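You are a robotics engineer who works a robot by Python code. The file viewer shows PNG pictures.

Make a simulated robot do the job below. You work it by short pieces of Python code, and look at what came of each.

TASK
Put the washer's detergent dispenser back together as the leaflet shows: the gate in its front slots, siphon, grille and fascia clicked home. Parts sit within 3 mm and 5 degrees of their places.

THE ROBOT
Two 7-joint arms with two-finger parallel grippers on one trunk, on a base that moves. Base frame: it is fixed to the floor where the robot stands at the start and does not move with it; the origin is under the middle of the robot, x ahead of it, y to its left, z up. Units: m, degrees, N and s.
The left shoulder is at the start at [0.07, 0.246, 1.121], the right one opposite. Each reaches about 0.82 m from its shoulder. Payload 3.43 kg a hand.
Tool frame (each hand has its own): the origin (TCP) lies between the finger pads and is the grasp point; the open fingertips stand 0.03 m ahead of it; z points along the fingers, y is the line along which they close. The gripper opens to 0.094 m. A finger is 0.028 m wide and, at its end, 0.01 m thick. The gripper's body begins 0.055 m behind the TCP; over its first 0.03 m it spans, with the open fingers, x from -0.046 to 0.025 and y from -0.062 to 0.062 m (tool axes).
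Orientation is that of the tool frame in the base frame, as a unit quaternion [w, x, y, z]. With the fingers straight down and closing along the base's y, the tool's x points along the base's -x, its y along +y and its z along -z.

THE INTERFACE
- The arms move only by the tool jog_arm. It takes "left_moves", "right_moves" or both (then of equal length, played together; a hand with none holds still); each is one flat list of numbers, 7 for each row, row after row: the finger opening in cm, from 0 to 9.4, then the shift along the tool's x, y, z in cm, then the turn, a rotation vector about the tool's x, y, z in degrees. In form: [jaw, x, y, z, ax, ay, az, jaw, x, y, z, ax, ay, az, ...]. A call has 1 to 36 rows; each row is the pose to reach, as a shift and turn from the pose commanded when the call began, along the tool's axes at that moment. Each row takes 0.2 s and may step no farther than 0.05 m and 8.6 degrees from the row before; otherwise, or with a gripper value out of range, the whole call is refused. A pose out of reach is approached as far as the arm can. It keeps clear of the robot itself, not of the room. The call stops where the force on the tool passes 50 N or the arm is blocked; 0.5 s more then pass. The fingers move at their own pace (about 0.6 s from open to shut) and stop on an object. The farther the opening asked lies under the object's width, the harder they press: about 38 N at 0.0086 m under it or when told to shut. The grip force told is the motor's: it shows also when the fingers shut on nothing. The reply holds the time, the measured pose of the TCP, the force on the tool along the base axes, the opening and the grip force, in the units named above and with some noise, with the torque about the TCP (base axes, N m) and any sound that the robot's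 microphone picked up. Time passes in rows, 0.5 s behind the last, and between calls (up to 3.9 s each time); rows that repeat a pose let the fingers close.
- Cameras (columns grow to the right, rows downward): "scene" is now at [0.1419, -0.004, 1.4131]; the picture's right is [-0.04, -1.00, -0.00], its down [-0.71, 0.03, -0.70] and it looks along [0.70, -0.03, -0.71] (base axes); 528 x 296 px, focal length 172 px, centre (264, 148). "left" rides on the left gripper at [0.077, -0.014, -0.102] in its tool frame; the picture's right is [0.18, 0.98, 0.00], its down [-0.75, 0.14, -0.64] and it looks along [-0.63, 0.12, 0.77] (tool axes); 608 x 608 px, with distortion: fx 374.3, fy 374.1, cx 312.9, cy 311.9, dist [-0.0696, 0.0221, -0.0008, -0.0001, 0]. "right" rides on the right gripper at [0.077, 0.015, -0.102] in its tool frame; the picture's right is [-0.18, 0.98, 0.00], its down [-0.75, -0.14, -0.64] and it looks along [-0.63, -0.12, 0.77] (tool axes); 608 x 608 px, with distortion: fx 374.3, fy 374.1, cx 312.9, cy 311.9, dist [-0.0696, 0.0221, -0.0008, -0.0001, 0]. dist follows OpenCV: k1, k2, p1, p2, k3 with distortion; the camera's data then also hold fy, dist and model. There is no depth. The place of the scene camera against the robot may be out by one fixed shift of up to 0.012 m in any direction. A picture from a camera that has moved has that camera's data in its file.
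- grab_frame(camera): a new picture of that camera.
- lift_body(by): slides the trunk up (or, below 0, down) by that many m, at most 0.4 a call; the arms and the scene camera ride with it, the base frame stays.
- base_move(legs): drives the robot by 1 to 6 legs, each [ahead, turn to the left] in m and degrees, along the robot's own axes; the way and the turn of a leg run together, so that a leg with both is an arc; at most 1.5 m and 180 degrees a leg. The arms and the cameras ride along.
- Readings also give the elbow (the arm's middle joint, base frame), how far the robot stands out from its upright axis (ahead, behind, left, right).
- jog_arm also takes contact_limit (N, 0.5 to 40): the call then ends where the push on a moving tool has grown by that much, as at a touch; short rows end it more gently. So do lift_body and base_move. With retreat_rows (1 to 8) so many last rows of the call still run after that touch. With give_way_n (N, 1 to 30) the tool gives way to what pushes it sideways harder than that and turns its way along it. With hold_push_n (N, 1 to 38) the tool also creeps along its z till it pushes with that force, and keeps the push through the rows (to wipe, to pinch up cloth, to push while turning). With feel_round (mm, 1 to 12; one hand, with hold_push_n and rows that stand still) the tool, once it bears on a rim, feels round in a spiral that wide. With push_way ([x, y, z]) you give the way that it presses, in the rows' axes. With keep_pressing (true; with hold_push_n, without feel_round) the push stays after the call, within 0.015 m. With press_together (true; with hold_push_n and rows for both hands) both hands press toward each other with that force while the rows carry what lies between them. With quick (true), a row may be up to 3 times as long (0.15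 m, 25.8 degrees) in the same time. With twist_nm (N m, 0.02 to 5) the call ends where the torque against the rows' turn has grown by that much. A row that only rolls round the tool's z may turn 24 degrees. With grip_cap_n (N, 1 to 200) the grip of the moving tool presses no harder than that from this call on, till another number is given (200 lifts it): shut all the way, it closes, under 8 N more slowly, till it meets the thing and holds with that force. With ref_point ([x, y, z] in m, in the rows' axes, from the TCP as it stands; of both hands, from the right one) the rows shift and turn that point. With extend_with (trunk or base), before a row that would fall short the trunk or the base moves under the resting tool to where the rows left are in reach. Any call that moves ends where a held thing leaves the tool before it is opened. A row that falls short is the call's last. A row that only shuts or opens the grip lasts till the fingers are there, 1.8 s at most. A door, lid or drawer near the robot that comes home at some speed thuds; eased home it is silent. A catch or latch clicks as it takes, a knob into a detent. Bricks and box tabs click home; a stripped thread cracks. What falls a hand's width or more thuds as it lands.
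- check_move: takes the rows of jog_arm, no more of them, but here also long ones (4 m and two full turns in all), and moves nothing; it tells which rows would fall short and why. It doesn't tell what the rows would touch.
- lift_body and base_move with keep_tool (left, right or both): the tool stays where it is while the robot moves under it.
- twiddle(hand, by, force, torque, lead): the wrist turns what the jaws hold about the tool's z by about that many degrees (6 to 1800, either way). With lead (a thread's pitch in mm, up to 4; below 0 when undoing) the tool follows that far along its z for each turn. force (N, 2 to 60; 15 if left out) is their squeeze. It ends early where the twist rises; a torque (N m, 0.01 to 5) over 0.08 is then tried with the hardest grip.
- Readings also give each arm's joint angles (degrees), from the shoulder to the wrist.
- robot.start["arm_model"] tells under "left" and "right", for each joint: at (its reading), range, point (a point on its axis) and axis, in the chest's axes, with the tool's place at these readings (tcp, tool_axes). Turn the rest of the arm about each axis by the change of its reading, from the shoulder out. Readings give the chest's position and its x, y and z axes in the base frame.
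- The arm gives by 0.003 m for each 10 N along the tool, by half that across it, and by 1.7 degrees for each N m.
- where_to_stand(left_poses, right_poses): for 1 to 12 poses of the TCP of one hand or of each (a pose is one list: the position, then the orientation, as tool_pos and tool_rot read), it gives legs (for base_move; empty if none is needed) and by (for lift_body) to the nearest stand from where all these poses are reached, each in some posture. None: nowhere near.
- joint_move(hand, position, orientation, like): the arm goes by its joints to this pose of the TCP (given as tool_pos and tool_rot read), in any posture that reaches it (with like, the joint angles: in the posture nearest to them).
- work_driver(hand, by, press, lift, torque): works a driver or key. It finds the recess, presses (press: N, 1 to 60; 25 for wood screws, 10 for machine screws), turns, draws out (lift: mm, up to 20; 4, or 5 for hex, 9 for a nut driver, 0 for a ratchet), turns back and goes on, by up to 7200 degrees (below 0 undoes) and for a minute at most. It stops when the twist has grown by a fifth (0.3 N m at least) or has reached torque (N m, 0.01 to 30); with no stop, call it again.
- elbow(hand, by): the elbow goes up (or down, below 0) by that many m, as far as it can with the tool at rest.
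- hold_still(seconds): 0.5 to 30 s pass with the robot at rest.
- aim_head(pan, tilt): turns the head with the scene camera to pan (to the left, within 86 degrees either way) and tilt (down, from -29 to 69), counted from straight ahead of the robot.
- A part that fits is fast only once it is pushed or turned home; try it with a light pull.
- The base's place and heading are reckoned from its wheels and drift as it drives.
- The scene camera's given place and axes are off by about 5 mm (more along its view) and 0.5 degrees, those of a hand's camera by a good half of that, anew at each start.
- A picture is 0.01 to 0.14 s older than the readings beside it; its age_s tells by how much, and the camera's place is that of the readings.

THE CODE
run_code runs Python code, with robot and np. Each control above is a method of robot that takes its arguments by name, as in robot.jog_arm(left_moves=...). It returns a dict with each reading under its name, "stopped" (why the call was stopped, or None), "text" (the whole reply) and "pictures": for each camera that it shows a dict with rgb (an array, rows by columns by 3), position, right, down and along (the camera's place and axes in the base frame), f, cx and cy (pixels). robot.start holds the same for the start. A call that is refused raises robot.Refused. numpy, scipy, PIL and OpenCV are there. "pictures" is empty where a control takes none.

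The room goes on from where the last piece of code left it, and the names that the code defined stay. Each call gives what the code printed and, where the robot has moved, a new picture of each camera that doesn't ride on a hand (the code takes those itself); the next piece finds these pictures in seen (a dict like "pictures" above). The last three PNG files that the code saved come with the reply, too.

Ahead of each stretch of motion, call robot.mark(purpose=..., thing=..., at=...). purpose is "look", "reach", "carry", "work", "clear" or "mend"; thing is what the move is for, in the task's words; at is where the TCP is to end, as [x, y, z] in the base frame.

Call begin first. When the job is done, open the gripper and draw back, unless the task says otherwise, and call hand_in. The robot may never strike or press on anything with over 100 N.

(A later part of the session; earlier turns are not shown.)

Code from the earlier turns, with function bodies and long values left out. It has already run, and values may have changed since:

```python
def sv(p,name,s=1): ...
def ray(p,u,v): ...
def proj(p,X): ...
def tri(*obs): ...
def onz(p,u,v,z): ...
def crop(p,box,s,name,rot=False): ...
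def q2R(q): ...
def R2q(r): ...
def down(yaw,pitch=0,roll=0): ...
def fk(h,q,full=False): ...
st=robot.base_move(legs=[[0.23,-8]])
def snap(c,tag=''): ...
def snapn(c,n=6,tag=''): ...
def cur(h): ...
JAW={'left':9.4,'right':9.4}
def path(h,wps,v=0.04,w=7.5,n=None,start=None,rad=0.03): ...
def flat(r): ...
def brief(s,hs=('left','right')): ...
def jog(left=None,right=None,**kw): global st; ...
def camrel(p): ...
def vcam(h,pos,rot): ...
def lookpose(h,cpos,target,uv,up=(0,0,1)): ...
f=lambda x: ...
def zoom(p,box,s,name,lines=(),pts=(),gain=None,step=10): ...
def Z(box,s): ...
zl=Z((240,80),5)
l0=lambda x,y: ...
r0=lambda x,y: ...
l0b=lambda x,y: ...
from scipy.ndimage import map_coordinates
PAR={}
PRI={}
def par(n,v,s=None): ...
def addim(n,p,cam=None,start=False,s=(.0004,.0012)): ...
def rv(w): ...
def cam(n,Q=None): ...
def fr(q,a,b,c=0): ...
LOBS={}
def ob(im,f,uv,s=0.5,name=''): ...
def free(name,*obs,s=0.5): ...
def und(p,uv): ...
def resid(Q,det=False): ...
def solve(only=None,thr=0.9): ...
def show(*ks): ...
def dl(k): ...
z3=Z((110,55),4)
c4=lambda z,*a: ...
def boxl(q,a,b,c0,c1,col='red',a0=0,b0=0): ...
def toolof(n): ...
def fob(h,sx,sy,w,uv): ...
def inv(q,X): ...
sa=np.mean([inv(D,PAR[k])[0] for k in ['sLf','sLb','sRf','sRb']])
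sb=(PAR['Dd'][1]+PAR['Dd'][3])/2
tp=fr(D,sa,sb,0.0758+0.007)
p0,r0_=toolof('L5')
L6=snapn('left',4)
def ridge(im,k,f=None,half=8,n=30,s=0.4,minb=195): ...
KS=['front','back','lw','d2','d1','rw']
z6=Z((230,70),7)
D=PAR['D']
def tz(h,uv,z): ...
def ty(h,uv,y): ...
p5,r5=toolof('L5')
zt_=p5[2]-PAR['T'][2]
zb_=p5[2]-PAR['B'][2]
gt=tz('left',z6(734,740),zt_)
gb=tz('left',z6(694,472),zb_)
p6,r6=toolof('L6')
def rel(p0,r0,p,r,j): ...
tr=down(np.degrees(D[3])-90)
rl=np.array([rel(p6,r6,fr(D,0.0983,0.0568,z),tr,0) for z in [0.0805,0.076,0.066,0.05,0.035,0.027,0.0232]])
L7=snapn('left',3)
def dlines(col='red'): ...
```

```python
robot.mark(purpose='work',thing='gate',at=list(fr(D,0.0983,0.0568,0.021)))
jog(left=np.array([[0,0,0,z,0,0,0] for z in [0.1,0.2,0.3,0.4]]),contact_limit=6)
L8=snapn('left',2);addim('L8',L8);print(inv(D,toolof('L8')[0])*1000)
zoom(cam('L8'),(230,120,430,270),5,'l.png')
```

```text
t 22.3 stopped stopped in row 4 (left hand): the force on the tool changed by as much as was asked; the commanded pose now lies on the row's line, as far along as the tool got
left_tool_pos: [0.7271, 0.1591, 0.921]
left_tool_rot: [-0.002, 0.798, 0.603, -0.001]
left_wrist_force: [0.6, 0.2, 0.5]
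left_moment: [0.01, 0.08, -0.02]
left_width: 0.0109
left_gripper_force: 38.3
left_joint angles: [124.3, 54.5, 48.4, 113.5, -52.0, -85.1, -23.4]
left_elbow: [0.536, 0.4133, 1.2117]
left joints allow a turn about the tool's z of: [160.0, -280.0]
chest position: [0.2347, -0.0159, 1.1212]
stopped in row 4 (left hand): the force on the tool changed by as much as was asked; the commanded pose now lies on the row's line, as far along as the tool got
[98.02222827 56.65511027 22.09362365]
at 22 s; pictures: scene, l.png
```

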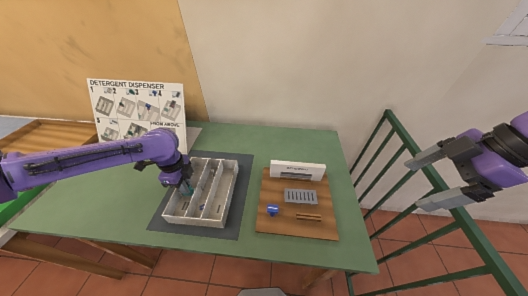

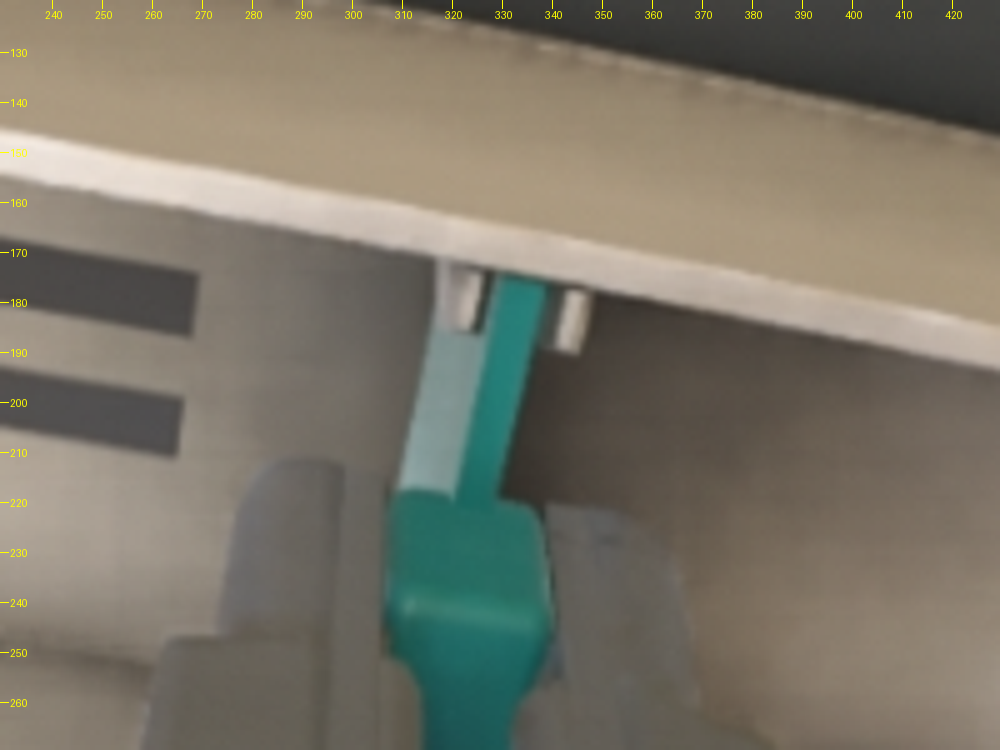

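```python
p0,r0_=toolof('L8');Si=PAR['Si'];sr=down(np.degrees(Si[3])-90)
JAW['left']=3.0
rl=path('left',[(p0+[0,0,0.05],r0_,4.5),([Si[0],Si[1],0.955],sr,4.5)],v=0.035,start=(p0,r0_),rad=0.025)
rl=np.vstack([[3.0,0,0,0,0,0,0],rl])
robot.mark(purpose='reach',thing='siphon',at=[Si[0],Si[1],0.912])
jog(left=rl)
L9=snapn('left',4);addim('L9',L9);print(toolof('L9')[0],Si)
sv(L9,'r.png',2);zoom(cam('L9'),(220,110,420,290),7,'l.png',pts=[fr(Si,0,b*PAR['Sd'][0]) for b in (-1,1)])
```

```text
t 25.8 stopped None
left_tool_pos: [0.6043, -0.1171, 0.9541]
left_tool_rot: [0.0, 0.801, 0.599, -0.001]
left_wrist_force: [-0.1, -0.4, -0.1]
left_moment: [0.01, -0.03, 0.01]
left_width: 0.0457
left_gripper_force: 0.0
left_joint angles: [124.0, 7.2, 64.6, 105.3, -38.1, -76.3, 6.5]
left_elbow: [0.5861, 0.189, 1.271]
left joints allow a turn about the tool's z of: [230.0, -150.0]
chest position: [0.2346, -0.0159, 1.1213]
[ 0.60296889 -0.11749865  0.95527628] [ 0.60295617 -0.11850312  0.89724279 -0.28590978]
at 26 s; pictures: scene, r.png, l.png
```

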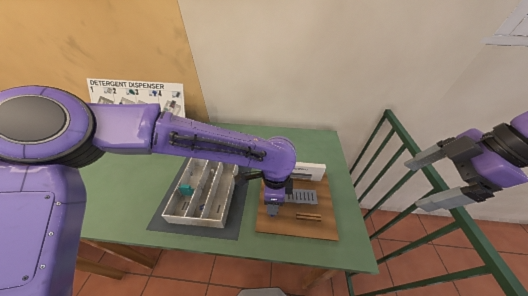

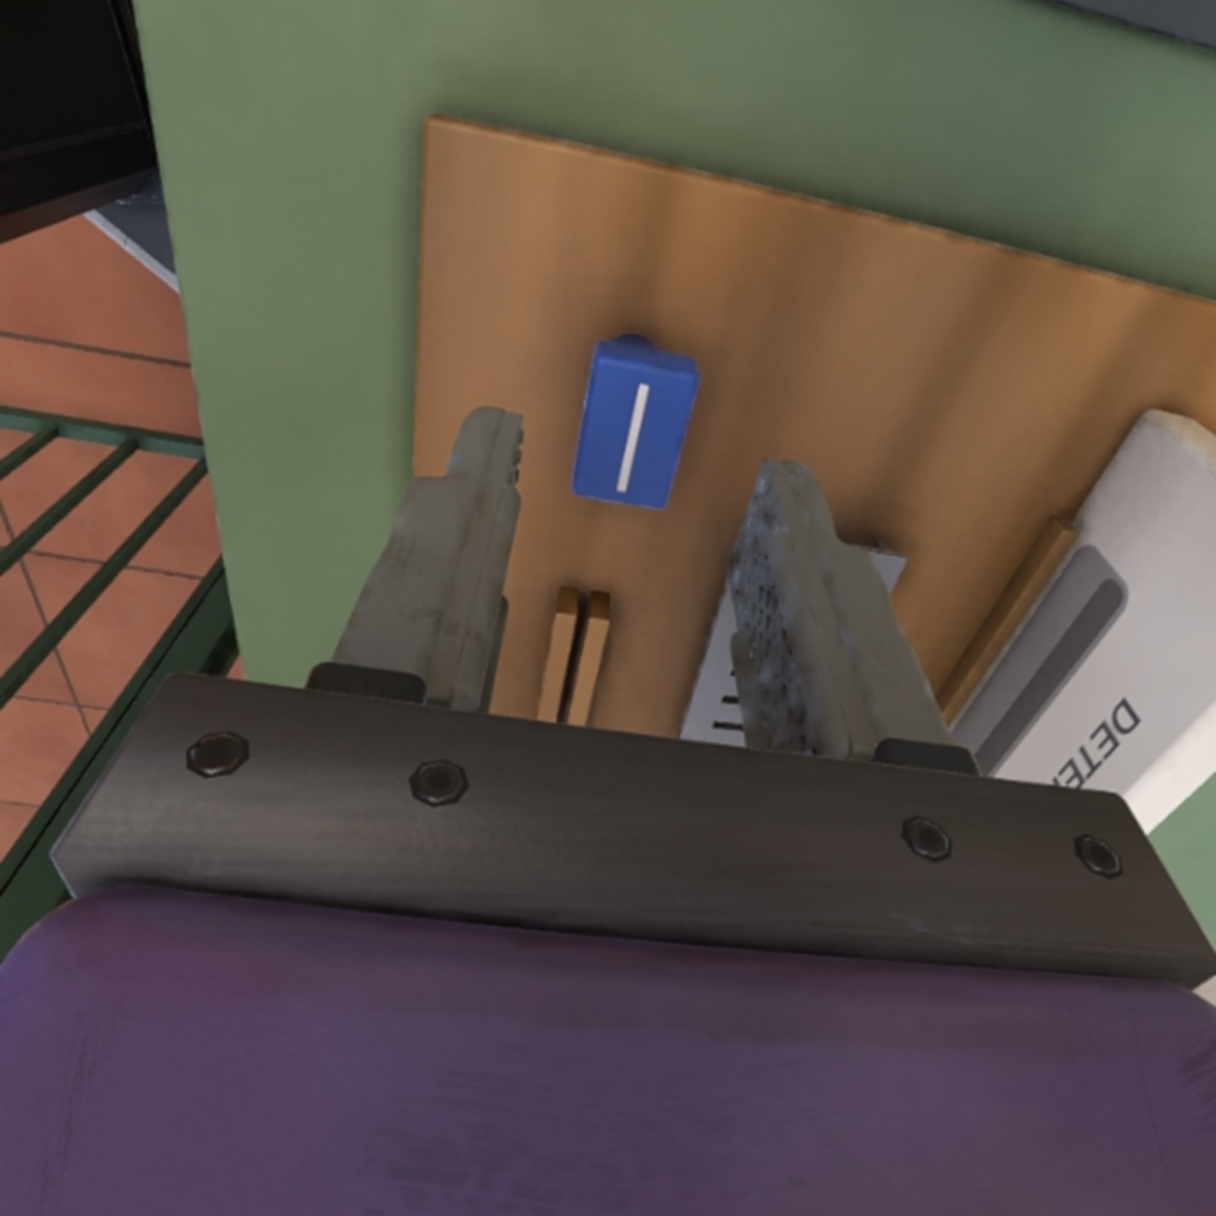

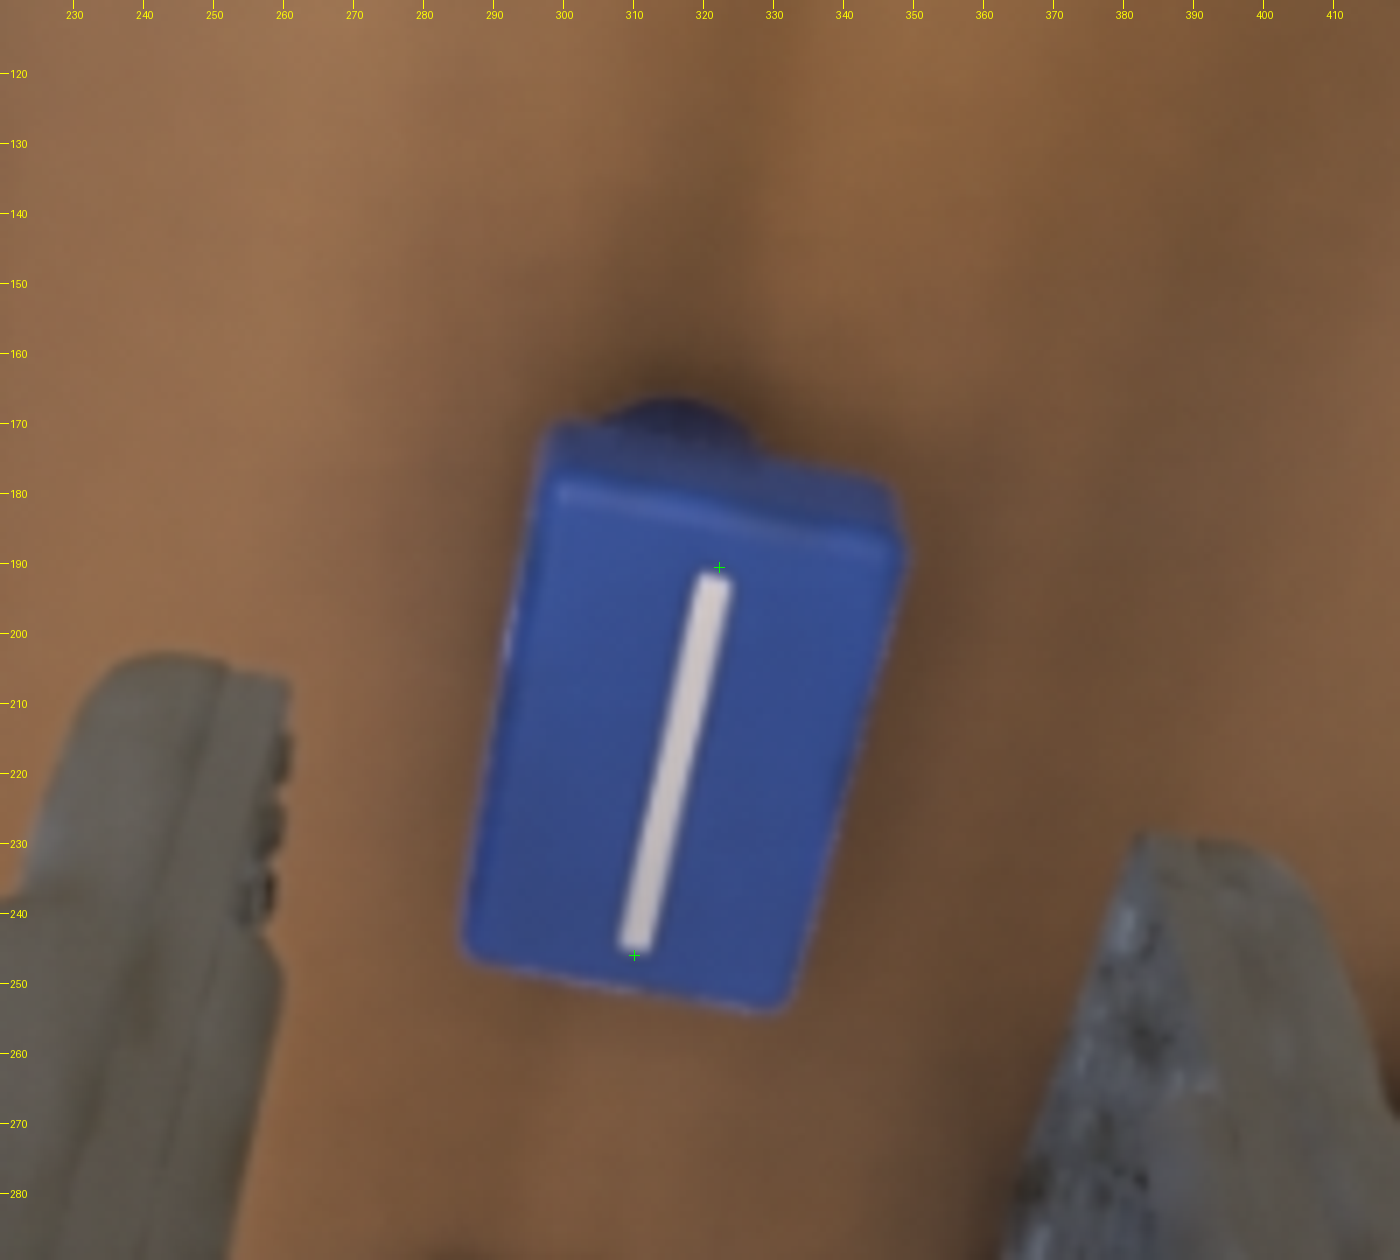

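```python
z9b=Z((220,110),7)
for b,uv in [(1,z9b(716,574)),(-1,z9b(634,952))]: ob('L9',lambda Q,b=b:fr(Q['Si'],0,b*Q['Sd'][0]),uv,0.4,'S%d'%b)
solve(thr=1.2);show('Si','Sd');Si=PAR['Si'];c9=cam('L9')
for n,uv in [('front',(503,700)),('back',(860,750)),('right',(630,992)),('left',(720,508))]: print(n,inv(Si,onz(c9,*z9b(*uv),Si[2]-0.0008))*1000)
print('tube bottom',inv(Si,onz(c9,*z9b(676,397),PAR['B'][2]))*1000)
def circ(q,r,c,col='red',n=16): return [(fr(q,r*np.cos(a),r*np.sin(a),c),fr(q,r*np.cos(a+2*np.pi/n),r*np.sin(a+2*np.pi/n),c),col) for a in np.arange(n)*2*np.pi/n]
SH=Si[2]-PAR['B'][2]
ls=boxl(Si,0.011,0.017,0,-0.011)+circ(Si,0.0085,-SH,'yellow')
zoom(c9,(270,150,370,270),7,'l.png',lines=ls);zoom(cam('R2'),(505,90,590,150),9,'r.png',lines=ls);zoom(cam('L0'),(20,165,100,230),9,'s.png',lines=ls)
```

```text
rms 0.343
Si [ 0.6029 -0.1186  0.8972 -0.2855] +- [0.0004 0.0004 0.0008 0.008 ]
Sd [0.0139] +- [0.0001]
front [-11.78772892   2.53718081  -0.84179336]
back [11.8865504   3.5463877  -0.84179336]
right [  0.33509085 -17.45774957  -0.84179336]
left [-0.51015309 17.72883257 -0.84179336]
tube bottom [ -1.226007     8.45157257 -48.84179336]
at 26 s; pictures: l.png, r.png, s.png
```

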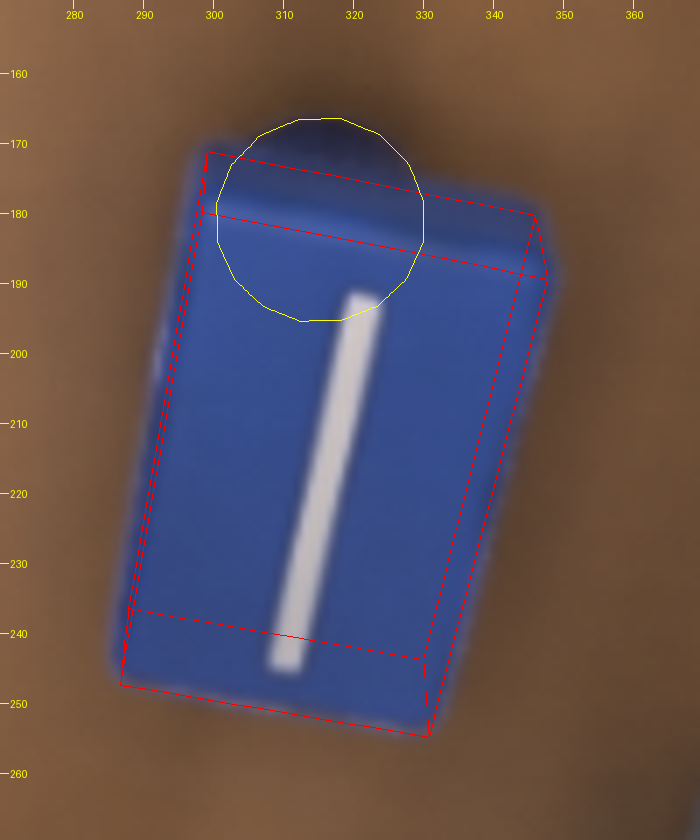

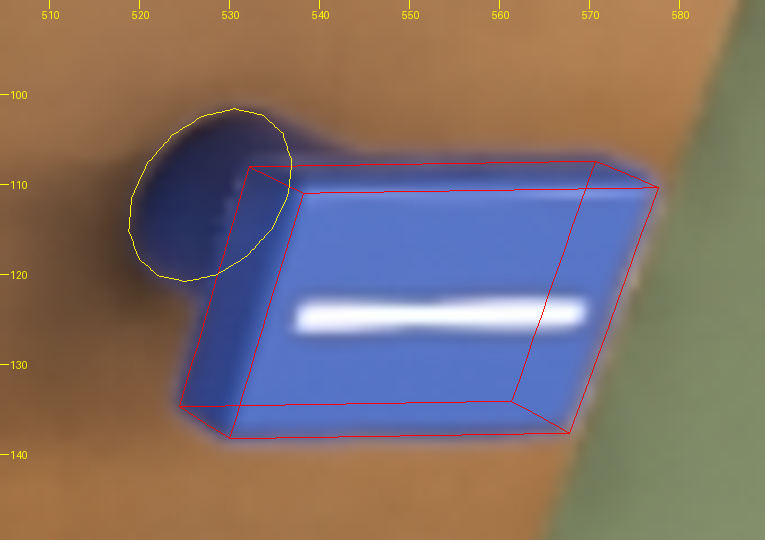

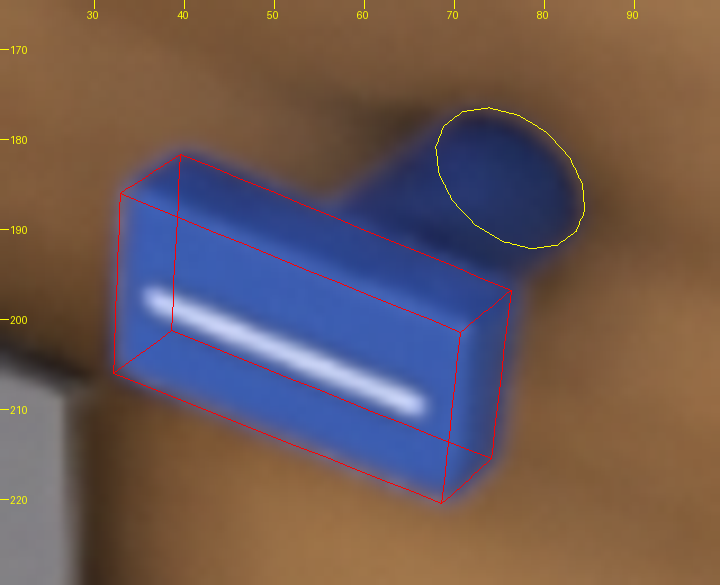

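```python
gp=fr(Si,0,0,0.015);gr=down(np.degrees(Si[3])-90)
robot.mark(purpose='reach',thing='siphon',at=list(gp))
rl=path('left',[(gp,gr,3.6)],v=0.02,start=toolof('L9'))
rl=np.vstack([rl,np.r_[0,rl[-1,1:]]])
jog(left=rl)
L10=snapn('left',3);addim('L10',L10);print(toolof('L10')[0],gp)
zoom(cam('L10'),(230,130,430,330),6,'s.png')
if 0.019<st['left_width']<0.026:
    D=PAR['D'];pa=inv(D,PAR['post']);tp=fr(D,pa[0],pa[1],pa[2]+0.007+SH+0.015);tr=down(np.degrees(D[3])-90)
    p0,r0_=toolof('L10')
    rl=path('left',[(p0+[0,0,0.08],r0_,0),(np.r_[tp[:2],0.997],tr,0),(tp,tr,0)],v=0.033,start=(p0,r0_),rad=0.025)
    robot.mark(purpose='carry',thing='siphon',at=list(fr(D,pa[0],pa[1],0.011)))
    jog(left=rl)
    L11=snapn('left',4);addim('L11',L11);print(toolof('L11')[0],tp)
    zoom(cam('L11'),(0,0,608,400),2,'r.png',lines=dlines(),step=50);zoom(cam('L11'),(230,130,430,330),6,'l.png')
```

```text
t 27.6 stopped None
left_tool_pos: [0.6047, -0.1194, 0.9133]
left_tool_rot: [-0.001, 0.801, 0.599, -0.001]
left_wrist_force: [-0.5, 0.2, -0.3]
left_moment: [0.0, -0.01, -0.02]
left_width: 0.0226
left_gripper_force: 37.8
left_joint angles: [119.7, 5.2, 61.7, 104.9, -44.2, -71.8, 6.9]
left_elbow: [0.5964, 0.1815, 1.2549]
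left joints allow a turn about the tool's z of: [230.0, -130.0]
chest position: [0.234, -0.0171, 1.1227]
[ 0.6033586  -0.1177586   0.91357615] [ 0.60289581 -0.11855471  0.91224179]
t 31.0 stopped None
left_tool_pos: [0.8023, 0.0756, 0.9533]
left_tool_rot: [0.001, 0.799, 0.601, 0.0]
left_wrist_force: [-0.2, -1.0, 0.4]
left_moment: [-0.03, 0.06, -0.01]
left_width: 0.0226
left_gripper_force: 38.6
left_joint angles: [116.9, 34.1, 57.2, 90.1, -41.3, -88.2, -25.6]
left_elbow: [0.5916, 0.3252, 1.2238]
left joints allow a turn about the tool's z of: [160.0, -250.0]
chest position: [0.234, -0.017, 1.1223]
[0.80238062 0.07536635 0.95249514] [0.8019432  0.07558728 0.95504621]
at 31 s; pictures: scene, s.png, r.png, l.png
```

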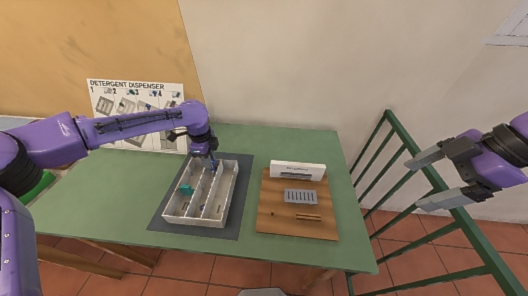

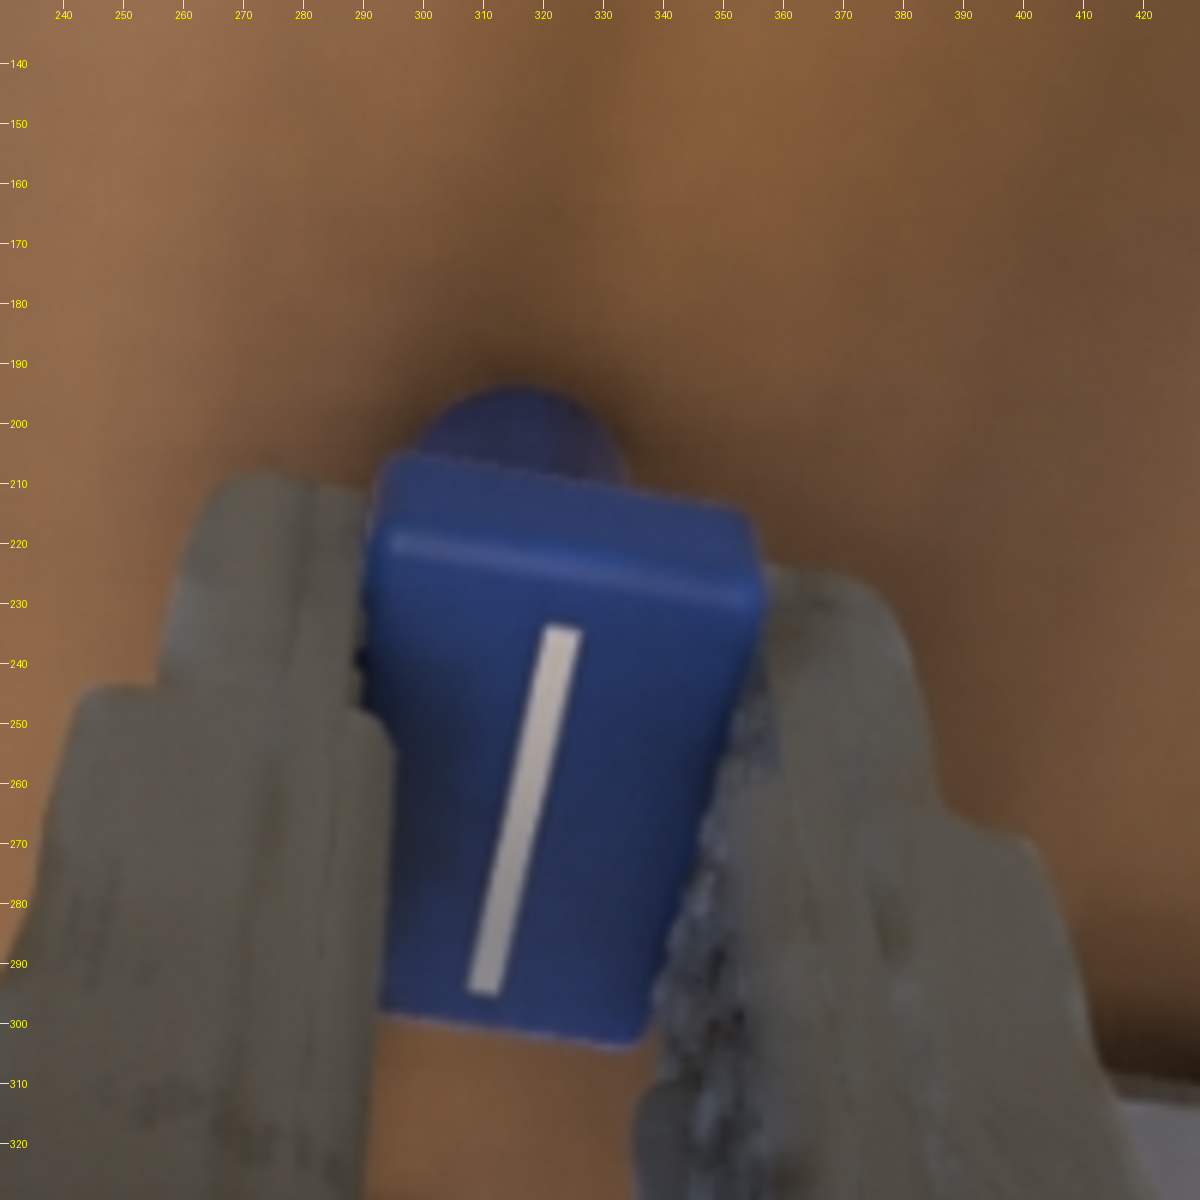

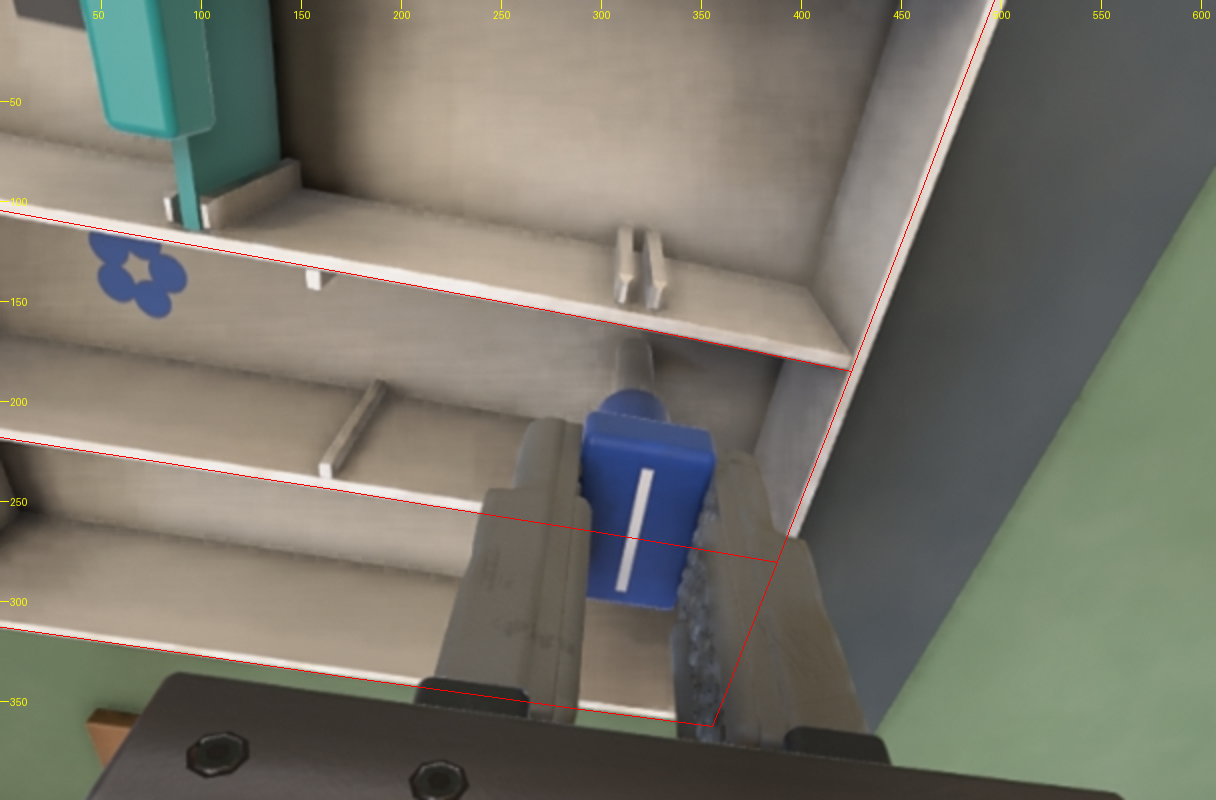

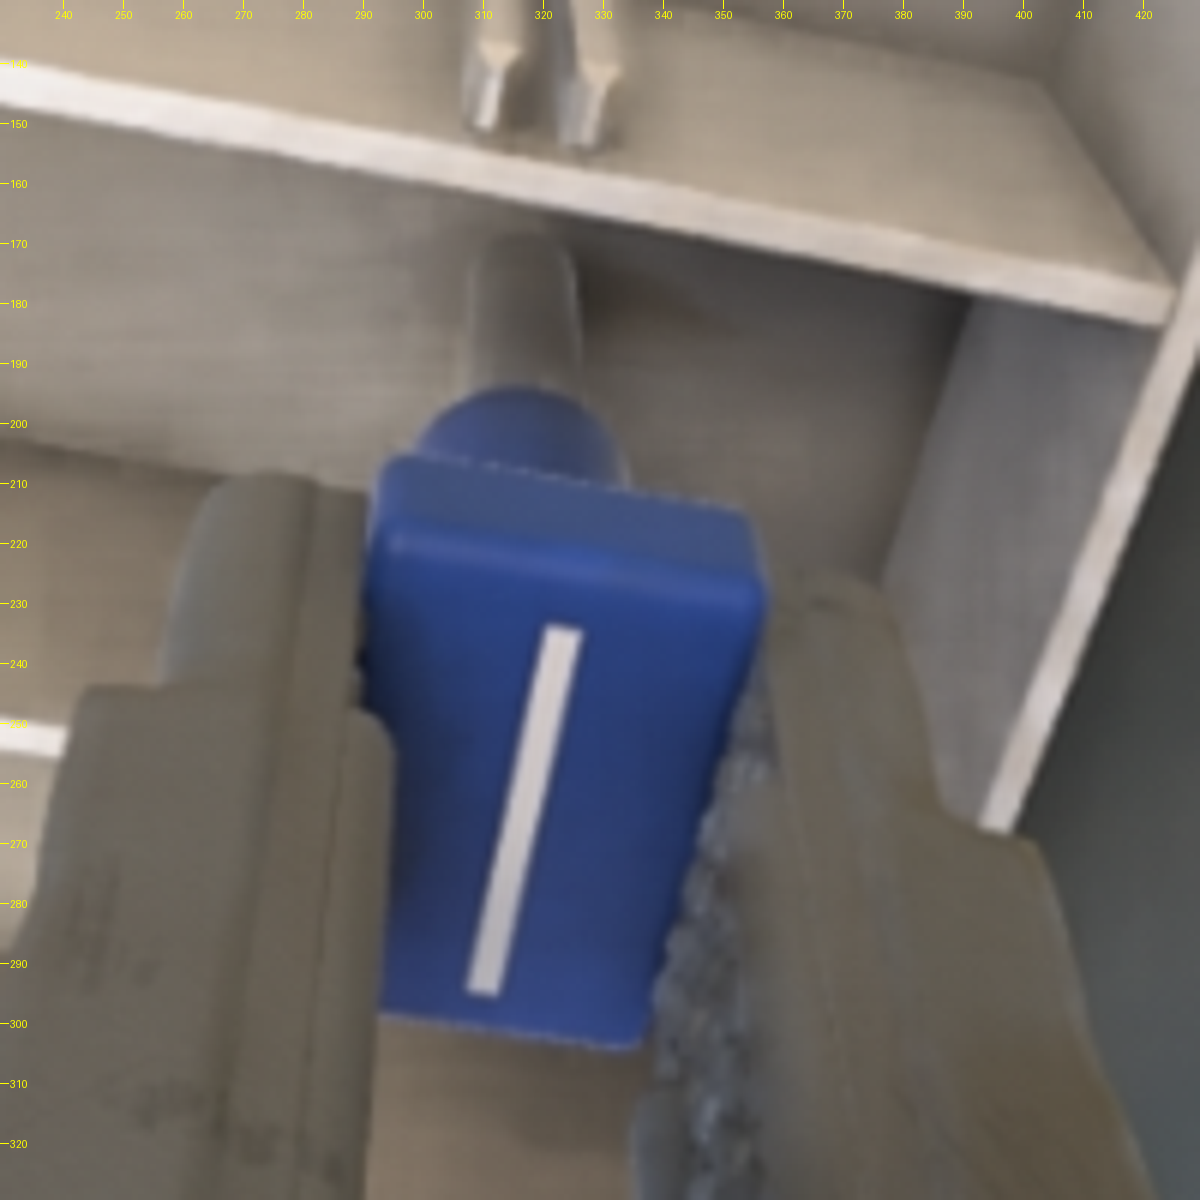

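```python
def loosen(n,s=(.0015,.003)): PRI['i'+n]=(np.zeros(6),np.array([s[0]]*3+[s[1]]*3))
import inspect
def ridge(im,k,f=None,half=10,n=40,s=0.4,minb=170):
    f=f or dl(k);p=cam(im);g=p['rgb'].astype(float).mean(2);A,B=f(PAR);out=[];ws=[]
    d=(B-A)/np.linalg.norm(B-A);nn=np.array([-d[1],d[0],0])
    for t in np.linspace(0.04,0.96,n):
        X=A+(B-A)*t;u,u2,u3=proj(p,[X,X+d*1e-3,X+nn*1e-3]);tg=(u2-u)/np.linalg.norm(u2-u);nr=np.array([-tg[1],tg[0]]);sc=abs((u3-u)@nr)
        if not(12<u[0]<596 and 12<u[1]<400) or (X-p['position'])@p['along']<0.05: continue
        o=np.arange(-half,half+.01,0.125)
        pr=np.mean([map_coordinates(g,((u+j*tg)[None]+o[:,None]*nr)[:,::-1].T,order=3,prefilter=False) for j in(-2,-1,0,1,2)],0)
        i=pr.argmax()
        if pr[i]<minb or i<12 or i>len(o)-12: continue
        gr=np.gradient(pr);a=gr[:i].argmax();b=i+gr[i:].argmin();w=o[b]-o[a]
        if gr[a]<1.0 or gr[b]>-1.0 or abs(w-max(2.9*sc,2.6))>1.1: continue
        out.append((u+nr*(o[a]+o[b])/2,(o[a]+o[b])/2,t));ws.append(w/sc)
    if len(out)<4: return
    e=np.array([x[1] for x in out]);t=np.array([x[2] for x in out]);ok=abs(e-np.median(e))<2
    for _ in range(2):
        if ok.sum()<3: return
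        ok=abs(e-np.polyval(np.polyfit(t[ok],e[ok],1),t))<0.5
    LOBS[(im,k)]=(f,und(p,np.array([x[0] for x in out])[ok]),s);return k,int(ok.sum()),round(float(np.median(ws)),2),round(float(e[ok].mean()),1)
loosen('L11')
for im in ['L7','L11']: print([ridge(im,k) for k in KS])
free('ribL',('L11',(314/2-.5,279/2-.5)));free('ribR',('L11',(326/2-.5,470/2-.5)))
solve(thr=1.2);print([ridge('L11',k) for k in KS]);solve(['iL11'],thr=1.2)
show('cleft','iL11','iL7','D','Dd','Si','Sd');D=PAR['D'];pa=inv(D,PAR['post']);print(pa*1000)
ze=Z((230,130),6);ct=cam('tleft');hw=PAR['Sd'][0]
for z in [0.0155,0.0163,0.017]:
    A=tz('left',ze(564,627),z);B=tz('left',ze(482,994),z);print(z,(A+B)/2*1000,(A-B)*1000,tz('left',ze(524,386),z+SH)*1000)
p11,r11=toolof('L11');print('tcp',inv(D,p11)*1000,'rot err',(r11.inv()*down(np.degrees(D[3])-90)).as_rotvec(degrees=True))
print('post top in tool',r11.inv().apply(PAR['post']-p11)*1000)
q=np.r_[PAR['post'],0]
zoom(cam('L11'),(280,150,360,230),12,'l.png',lines=circ(q,0.0051,-0.039)+circ(q,0.0048,-0.003),gain=(30,170))
```

```text
[('front', 21, 2.78, 0.4), ('back', 10, 3.15, -0.8), ('lw', 34, 2.87, -0.9), ('d2', 27, 3.01, -0.9), None, None]
[None, ('back', 23, 2.89, 1.5), None, ('d2', 29, 2.84, -3.1), ('d1', 19, 2.9, -2.4), ('rw', 25, 3.05, -2.2)]
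rms 0.345
[None, ('back', 24, 2.9, 0.0), None, ('d2', 29, 2.81, 0.0), ('d1', 18, 2.91, 0.0), ('rw', 26, 3.01, -0.0)]
rms 0.345
cleft [-0.0012  0.0021  0.0013  0.0023  0.0031 -0.006 ] +- [0.0003 0.0005 0.0008 0.0009 0.0012 0.0011]
iL11 [-0.0009  0.0008 -0.0001 -0.0019 -0.0035  0.0036] +- [0.0003 0.0002 0.0002 0.0012 0.0013 0.0005]
iL7 [ 0.0001  0.0002 -0.0001  0.0002 -0.0009  0.0033] +- [0.0003 0.0003 0.0002 0.001  0.0009 0.0007]
D [ 0.6173  0.1316  0.8978 -0.2782] +- [0.0003 0.0004 0.0009 0.0014]
Dd [ 0.2364  0.0913 -0.0284  0.0225] +- [0.0003 0.0001 0.0001 0.0001]
Si [ 0.6029 -0.1186  0.8972 -0.2858] +- [0.0004 0.0004 0.0008 0.008 ]
Sd [0.0139] +- [0.0001]
[193.07789981  -3.06584953 -13.90902727]
0.0155 [ 0.81451336 -0.07904754 15.5       ] [27.20250992 -0.30514281  0.        ] [ 8.76632311 -1.10263766 64.38134448]
0.0163 [ 0.308757    0.02715648 16.3       ] [27.38811489 -0.30722482 -0.        ] [ 8.44766978 -1.03261165 65.18134448]
0.017 [-0.1337798  0.120085  17.       ] [27.55051925 -0.30904658  0.        ] [ 8.1688481  -0.97133889 65.88134448]
tcp [192.33392124  -4.28562673  55.43022515] rot err [ 0.14668719  0.1550885  -0.26025593]
post top in tool [ 1.41042567  0.56048626 69.33736252]
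at 31 s; pictures: l.png
```

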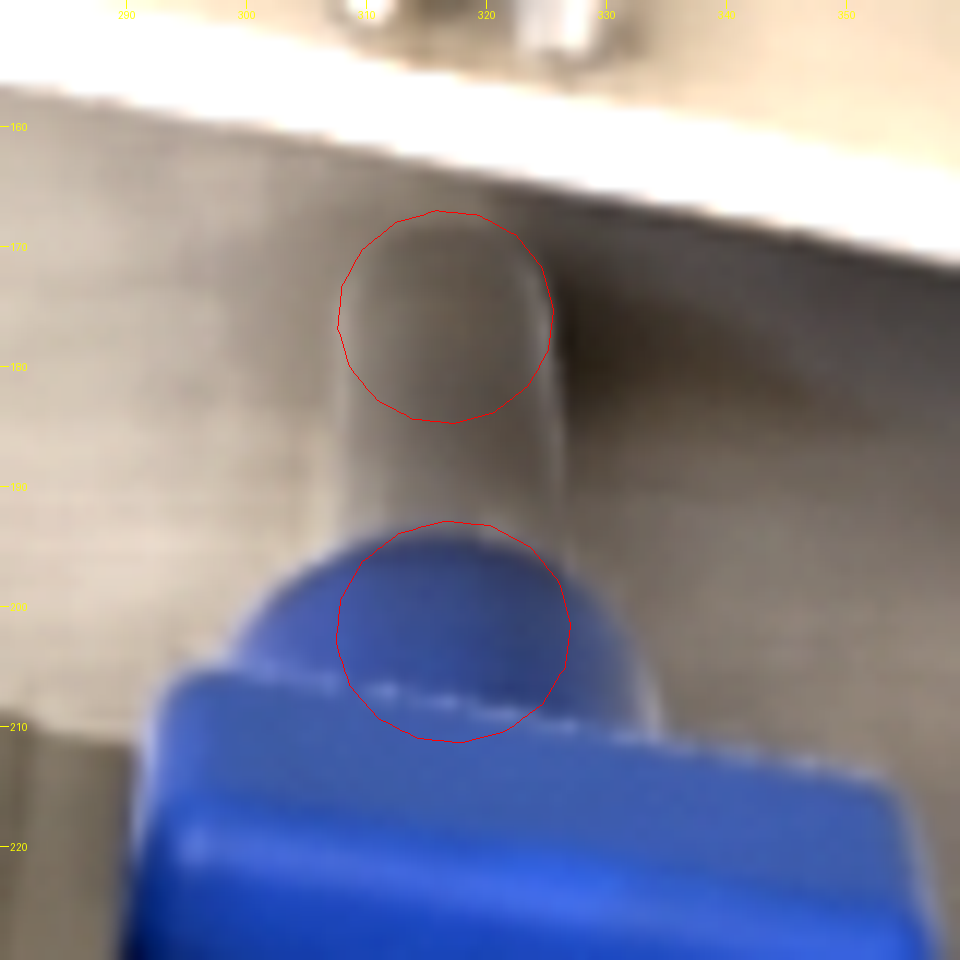

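```python
tr=down(np.degrees(D[3])-90)
rl=np.array([rel(p11,r11,fr(D,0.1932,-0.003,z),tr,0) for z in [0.054,0.050,0.042,0.03,0.02,0.014,0.010]])
robot.mark(purpose='work',thing='siphon',at=list(fr(D,0.1932,-0.003,0.0125)))
jog(left=rl,contact_limit=8)
L12=snapn('left',3);addim('L12',L12);loosen('L12');print(inv(D,toolof('L12')[0])*1000)
def refit(n):
    for i in range(2):
        o=[ridge(n,k) for k in KS];solve(['i'+n],thr=3)
    p,r=toolof(n);print(o);print('tcp',(inv(PAR['D'],p)*1000).round(2));return p,r
refit('L12')
zoom(cam('L12'),(0,0,608,400),2,'r.png',lines=dlines(),step=50)
```

```text
t 33.9 stopped stopped in row 7 (left hand): the force on the tool changed by as much as was asked; the commanded pose now lies on the row's line, as far along as the tool got
left_tool_pos: [0.8027, 0.0746, 0.9129]
left_tool_rot: [0.0, 0.799, 0.602, 0.002]
left_wrist_force: [-2.1, 1.4, 1.4]
left_moment: [0.06, 0.03, -0.02]
left_width: 0.0226
left_gripper_force: 38.3
left_joint angles: [112.4, 33.5, 56.5, 89.4, -45.9, -83.9, -26.6]
left_elbow: [0.5969, 0.3215, 1.2022]
left joints allow a turn about the tool's z of: [160.0, -250.0]
chest position: [0.2335, -0.0171, 1.1223]
heard: snap
stopped in row 7 (left hand): the force on the tool changed by as much as was asked; the commanded pose now lies on the row's line, as far along as the tool got
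[193.38763006  -3.96899703  15.0661293 ]
rms 0.342
rms 0.342
[None, ('back', 17, 2.87, 0.0), None, ('d2', 24, 2.87, -0.0), ('d1', 13, 2.86, 0.0), ('rw', 4, 3.14, -0.1)]
tcp [193.08  -3.55  15.01]
at 34 s; pictures: scene, r.png
```

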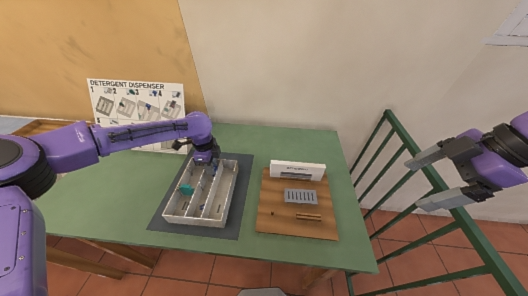

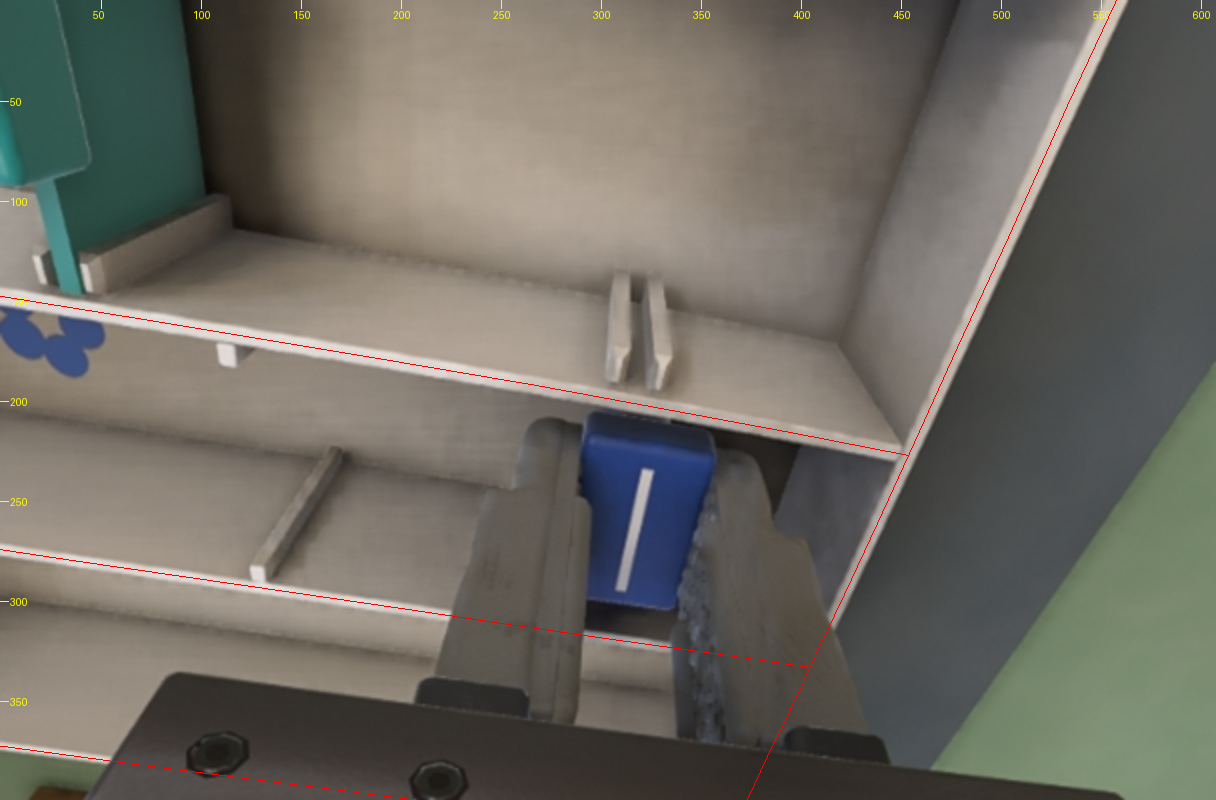

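```python
robot.mark(purpose='work',thing='siphon',at=list(fr(D,0.1932,-0.003,0.017)))
jog(left=np.array([[0,0,0,z,0,0,0] for z in [-0.2,-0.2,-0.2]]))
L13=snapn('left',3);addim('L13',L13);loosen('L13',(.003,.02));print(inv(D,toolof('L13')[0])*1000);refit('L13');print(PAR['iL13'],PAR['iL12'])
zoom(cam('L13'),(0,0,608,400),2,'r.png',lines=dlines(),step=50)
```

```text
t 34.5 stopped None
left_tool_pos: [0.8027, 0.0746, 0.9129]
left_tool_rot: [0.0, 0.798, 0.602, 0.001]
left_wrist_force: [-1.2, 0.7, -2.2]
left_mean force: [-1.26, 0.56, -1.57]
left_moment: [0.01, 0.03, 0.0]
left_width: 0.0226
left_gripper_force: 37.8
left_joint angles: [112.6, 33.6, 56.4, 89.7, -46.0, -83.8, -26.5]
left_elbow: [0.5981, 0.3186, 1.2048]
left joints allow a turn about the tool's z of: [160.0, -250.0]
chest position: [0.235, -0.0173, 1.122]
[193.35019452  -4.01937431  14.99218083]
rms 0.335
rms 0.335
[None, ('back', 20, 2.84, -0.0), None, ('d2', 25, 2.86, 0.0), ('d1', 15, 2.86, -0.0), ('rw', 4, 3.19, 0.0)]
tcp [193.15  -3.59  14.89]
[ 0.00029713 -0.00058732 -0.00022115 -0.00131876 -0.00331585  0.00256844] [ 0.00010639 -0.00047138 -0.00025973 -0.00054372 -0.00268539  0.00288257]
at 35 s; pictures: scene, r.png
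```

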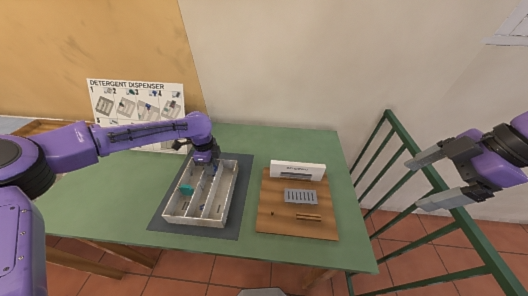

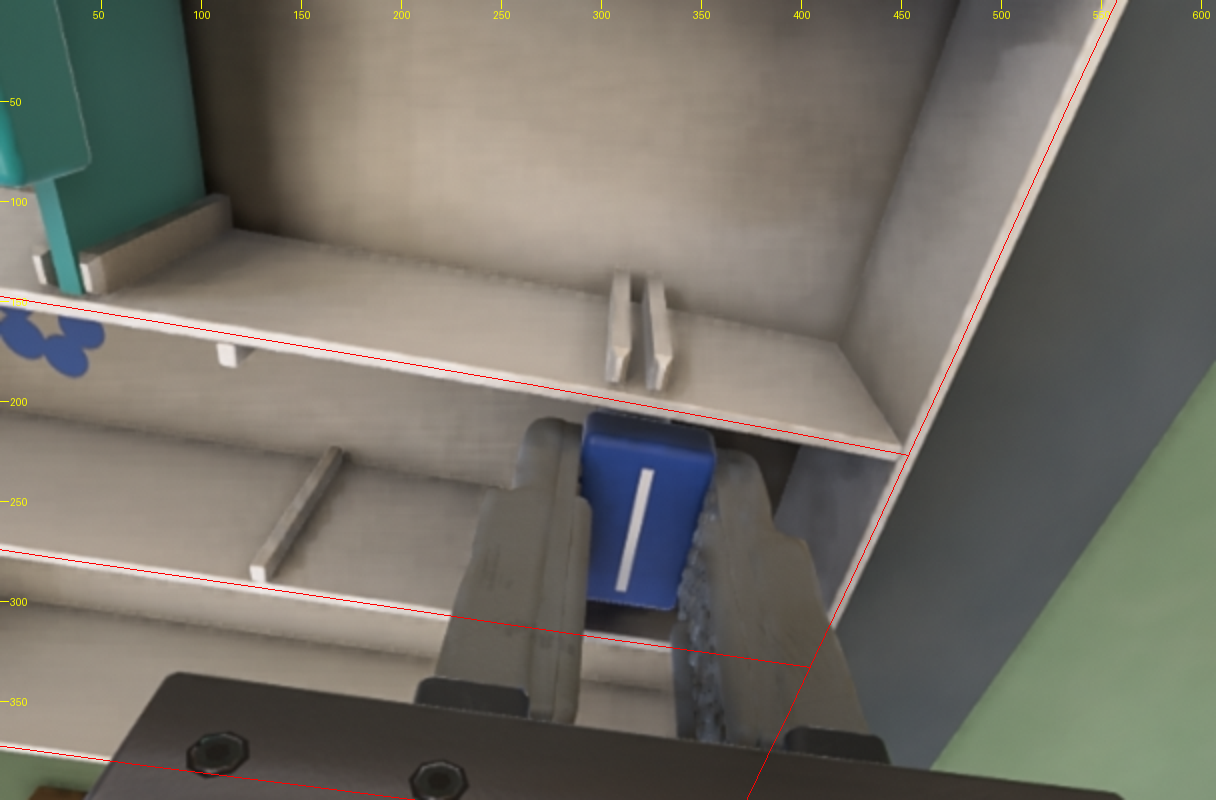

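```python
p0,r0_=toolof('L13');G=PAR['G'];gr=down(np.degrees(G[3])-90)
JAW['left']=3.6
rl=path('left',[(p0+[0,0,0.07],r0_,3.8),(fr(G,-0.015,0.05,0.115),gr,7.0),(fr(G,0,0,0.068),gr,7.0)],v=0.035,start=(p0,r0_),rad=0.035)
rl=np.vstack([[3.6,0,0,0,0,0,0],rl])
t=robot.check_move(left_moves=flat(rl))['text'];print(len(rl),t)
if 'every row' in t:
    robot.mark(purpose='reach',thing='grille',at=list(fr(G,0,0,0.025)))
    jog(left=rl)
    L14=snapn('left',4);addim('L14',L14);loosen('L14');print(inv(G,toolof('L14')[0])*1000)
    zoom(cam('L14'),(190,70,470,340),5,'l.png',pts=[fr(G,a*PAR['Gd'][0],b*PAR['Gd'][1]) for b in(-1,1) for a in (-1,1)]);sv(L14,'r.png',2)
    zoom(cam('R0'),(320,310,425,360),14,'s.png',gain=(0,160))
```

```text
16 every row is in reach
t 38.5 stopped None
left_tool_pos: [0.6478, -0.2327, 0.9301]
left_tool_rot: [0.0, 0.789, 0.615, 0.001]
left_wrist_force: [-0.7, 0.7, 0.4]
left_moment: [-0.01, 0.0, 0.02]
left_width: 0.0701
left_gripper_force: 0.1
left_joint angles: [113.0, -14.6, 64.1, 70.4, -32.3, -83.5, 1.8]
left_elbow: [0.5798, 0.083, 1.2204]
left joints allow a turn about the tool's z of: [200.0, -50.0]
chest position: [0.2348, -0.0175, 1.1221]
[ 2.80997881 -0.18126527 67.89075454]
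at 39 s; pictures: scene, l.png, r.png, s.png
```

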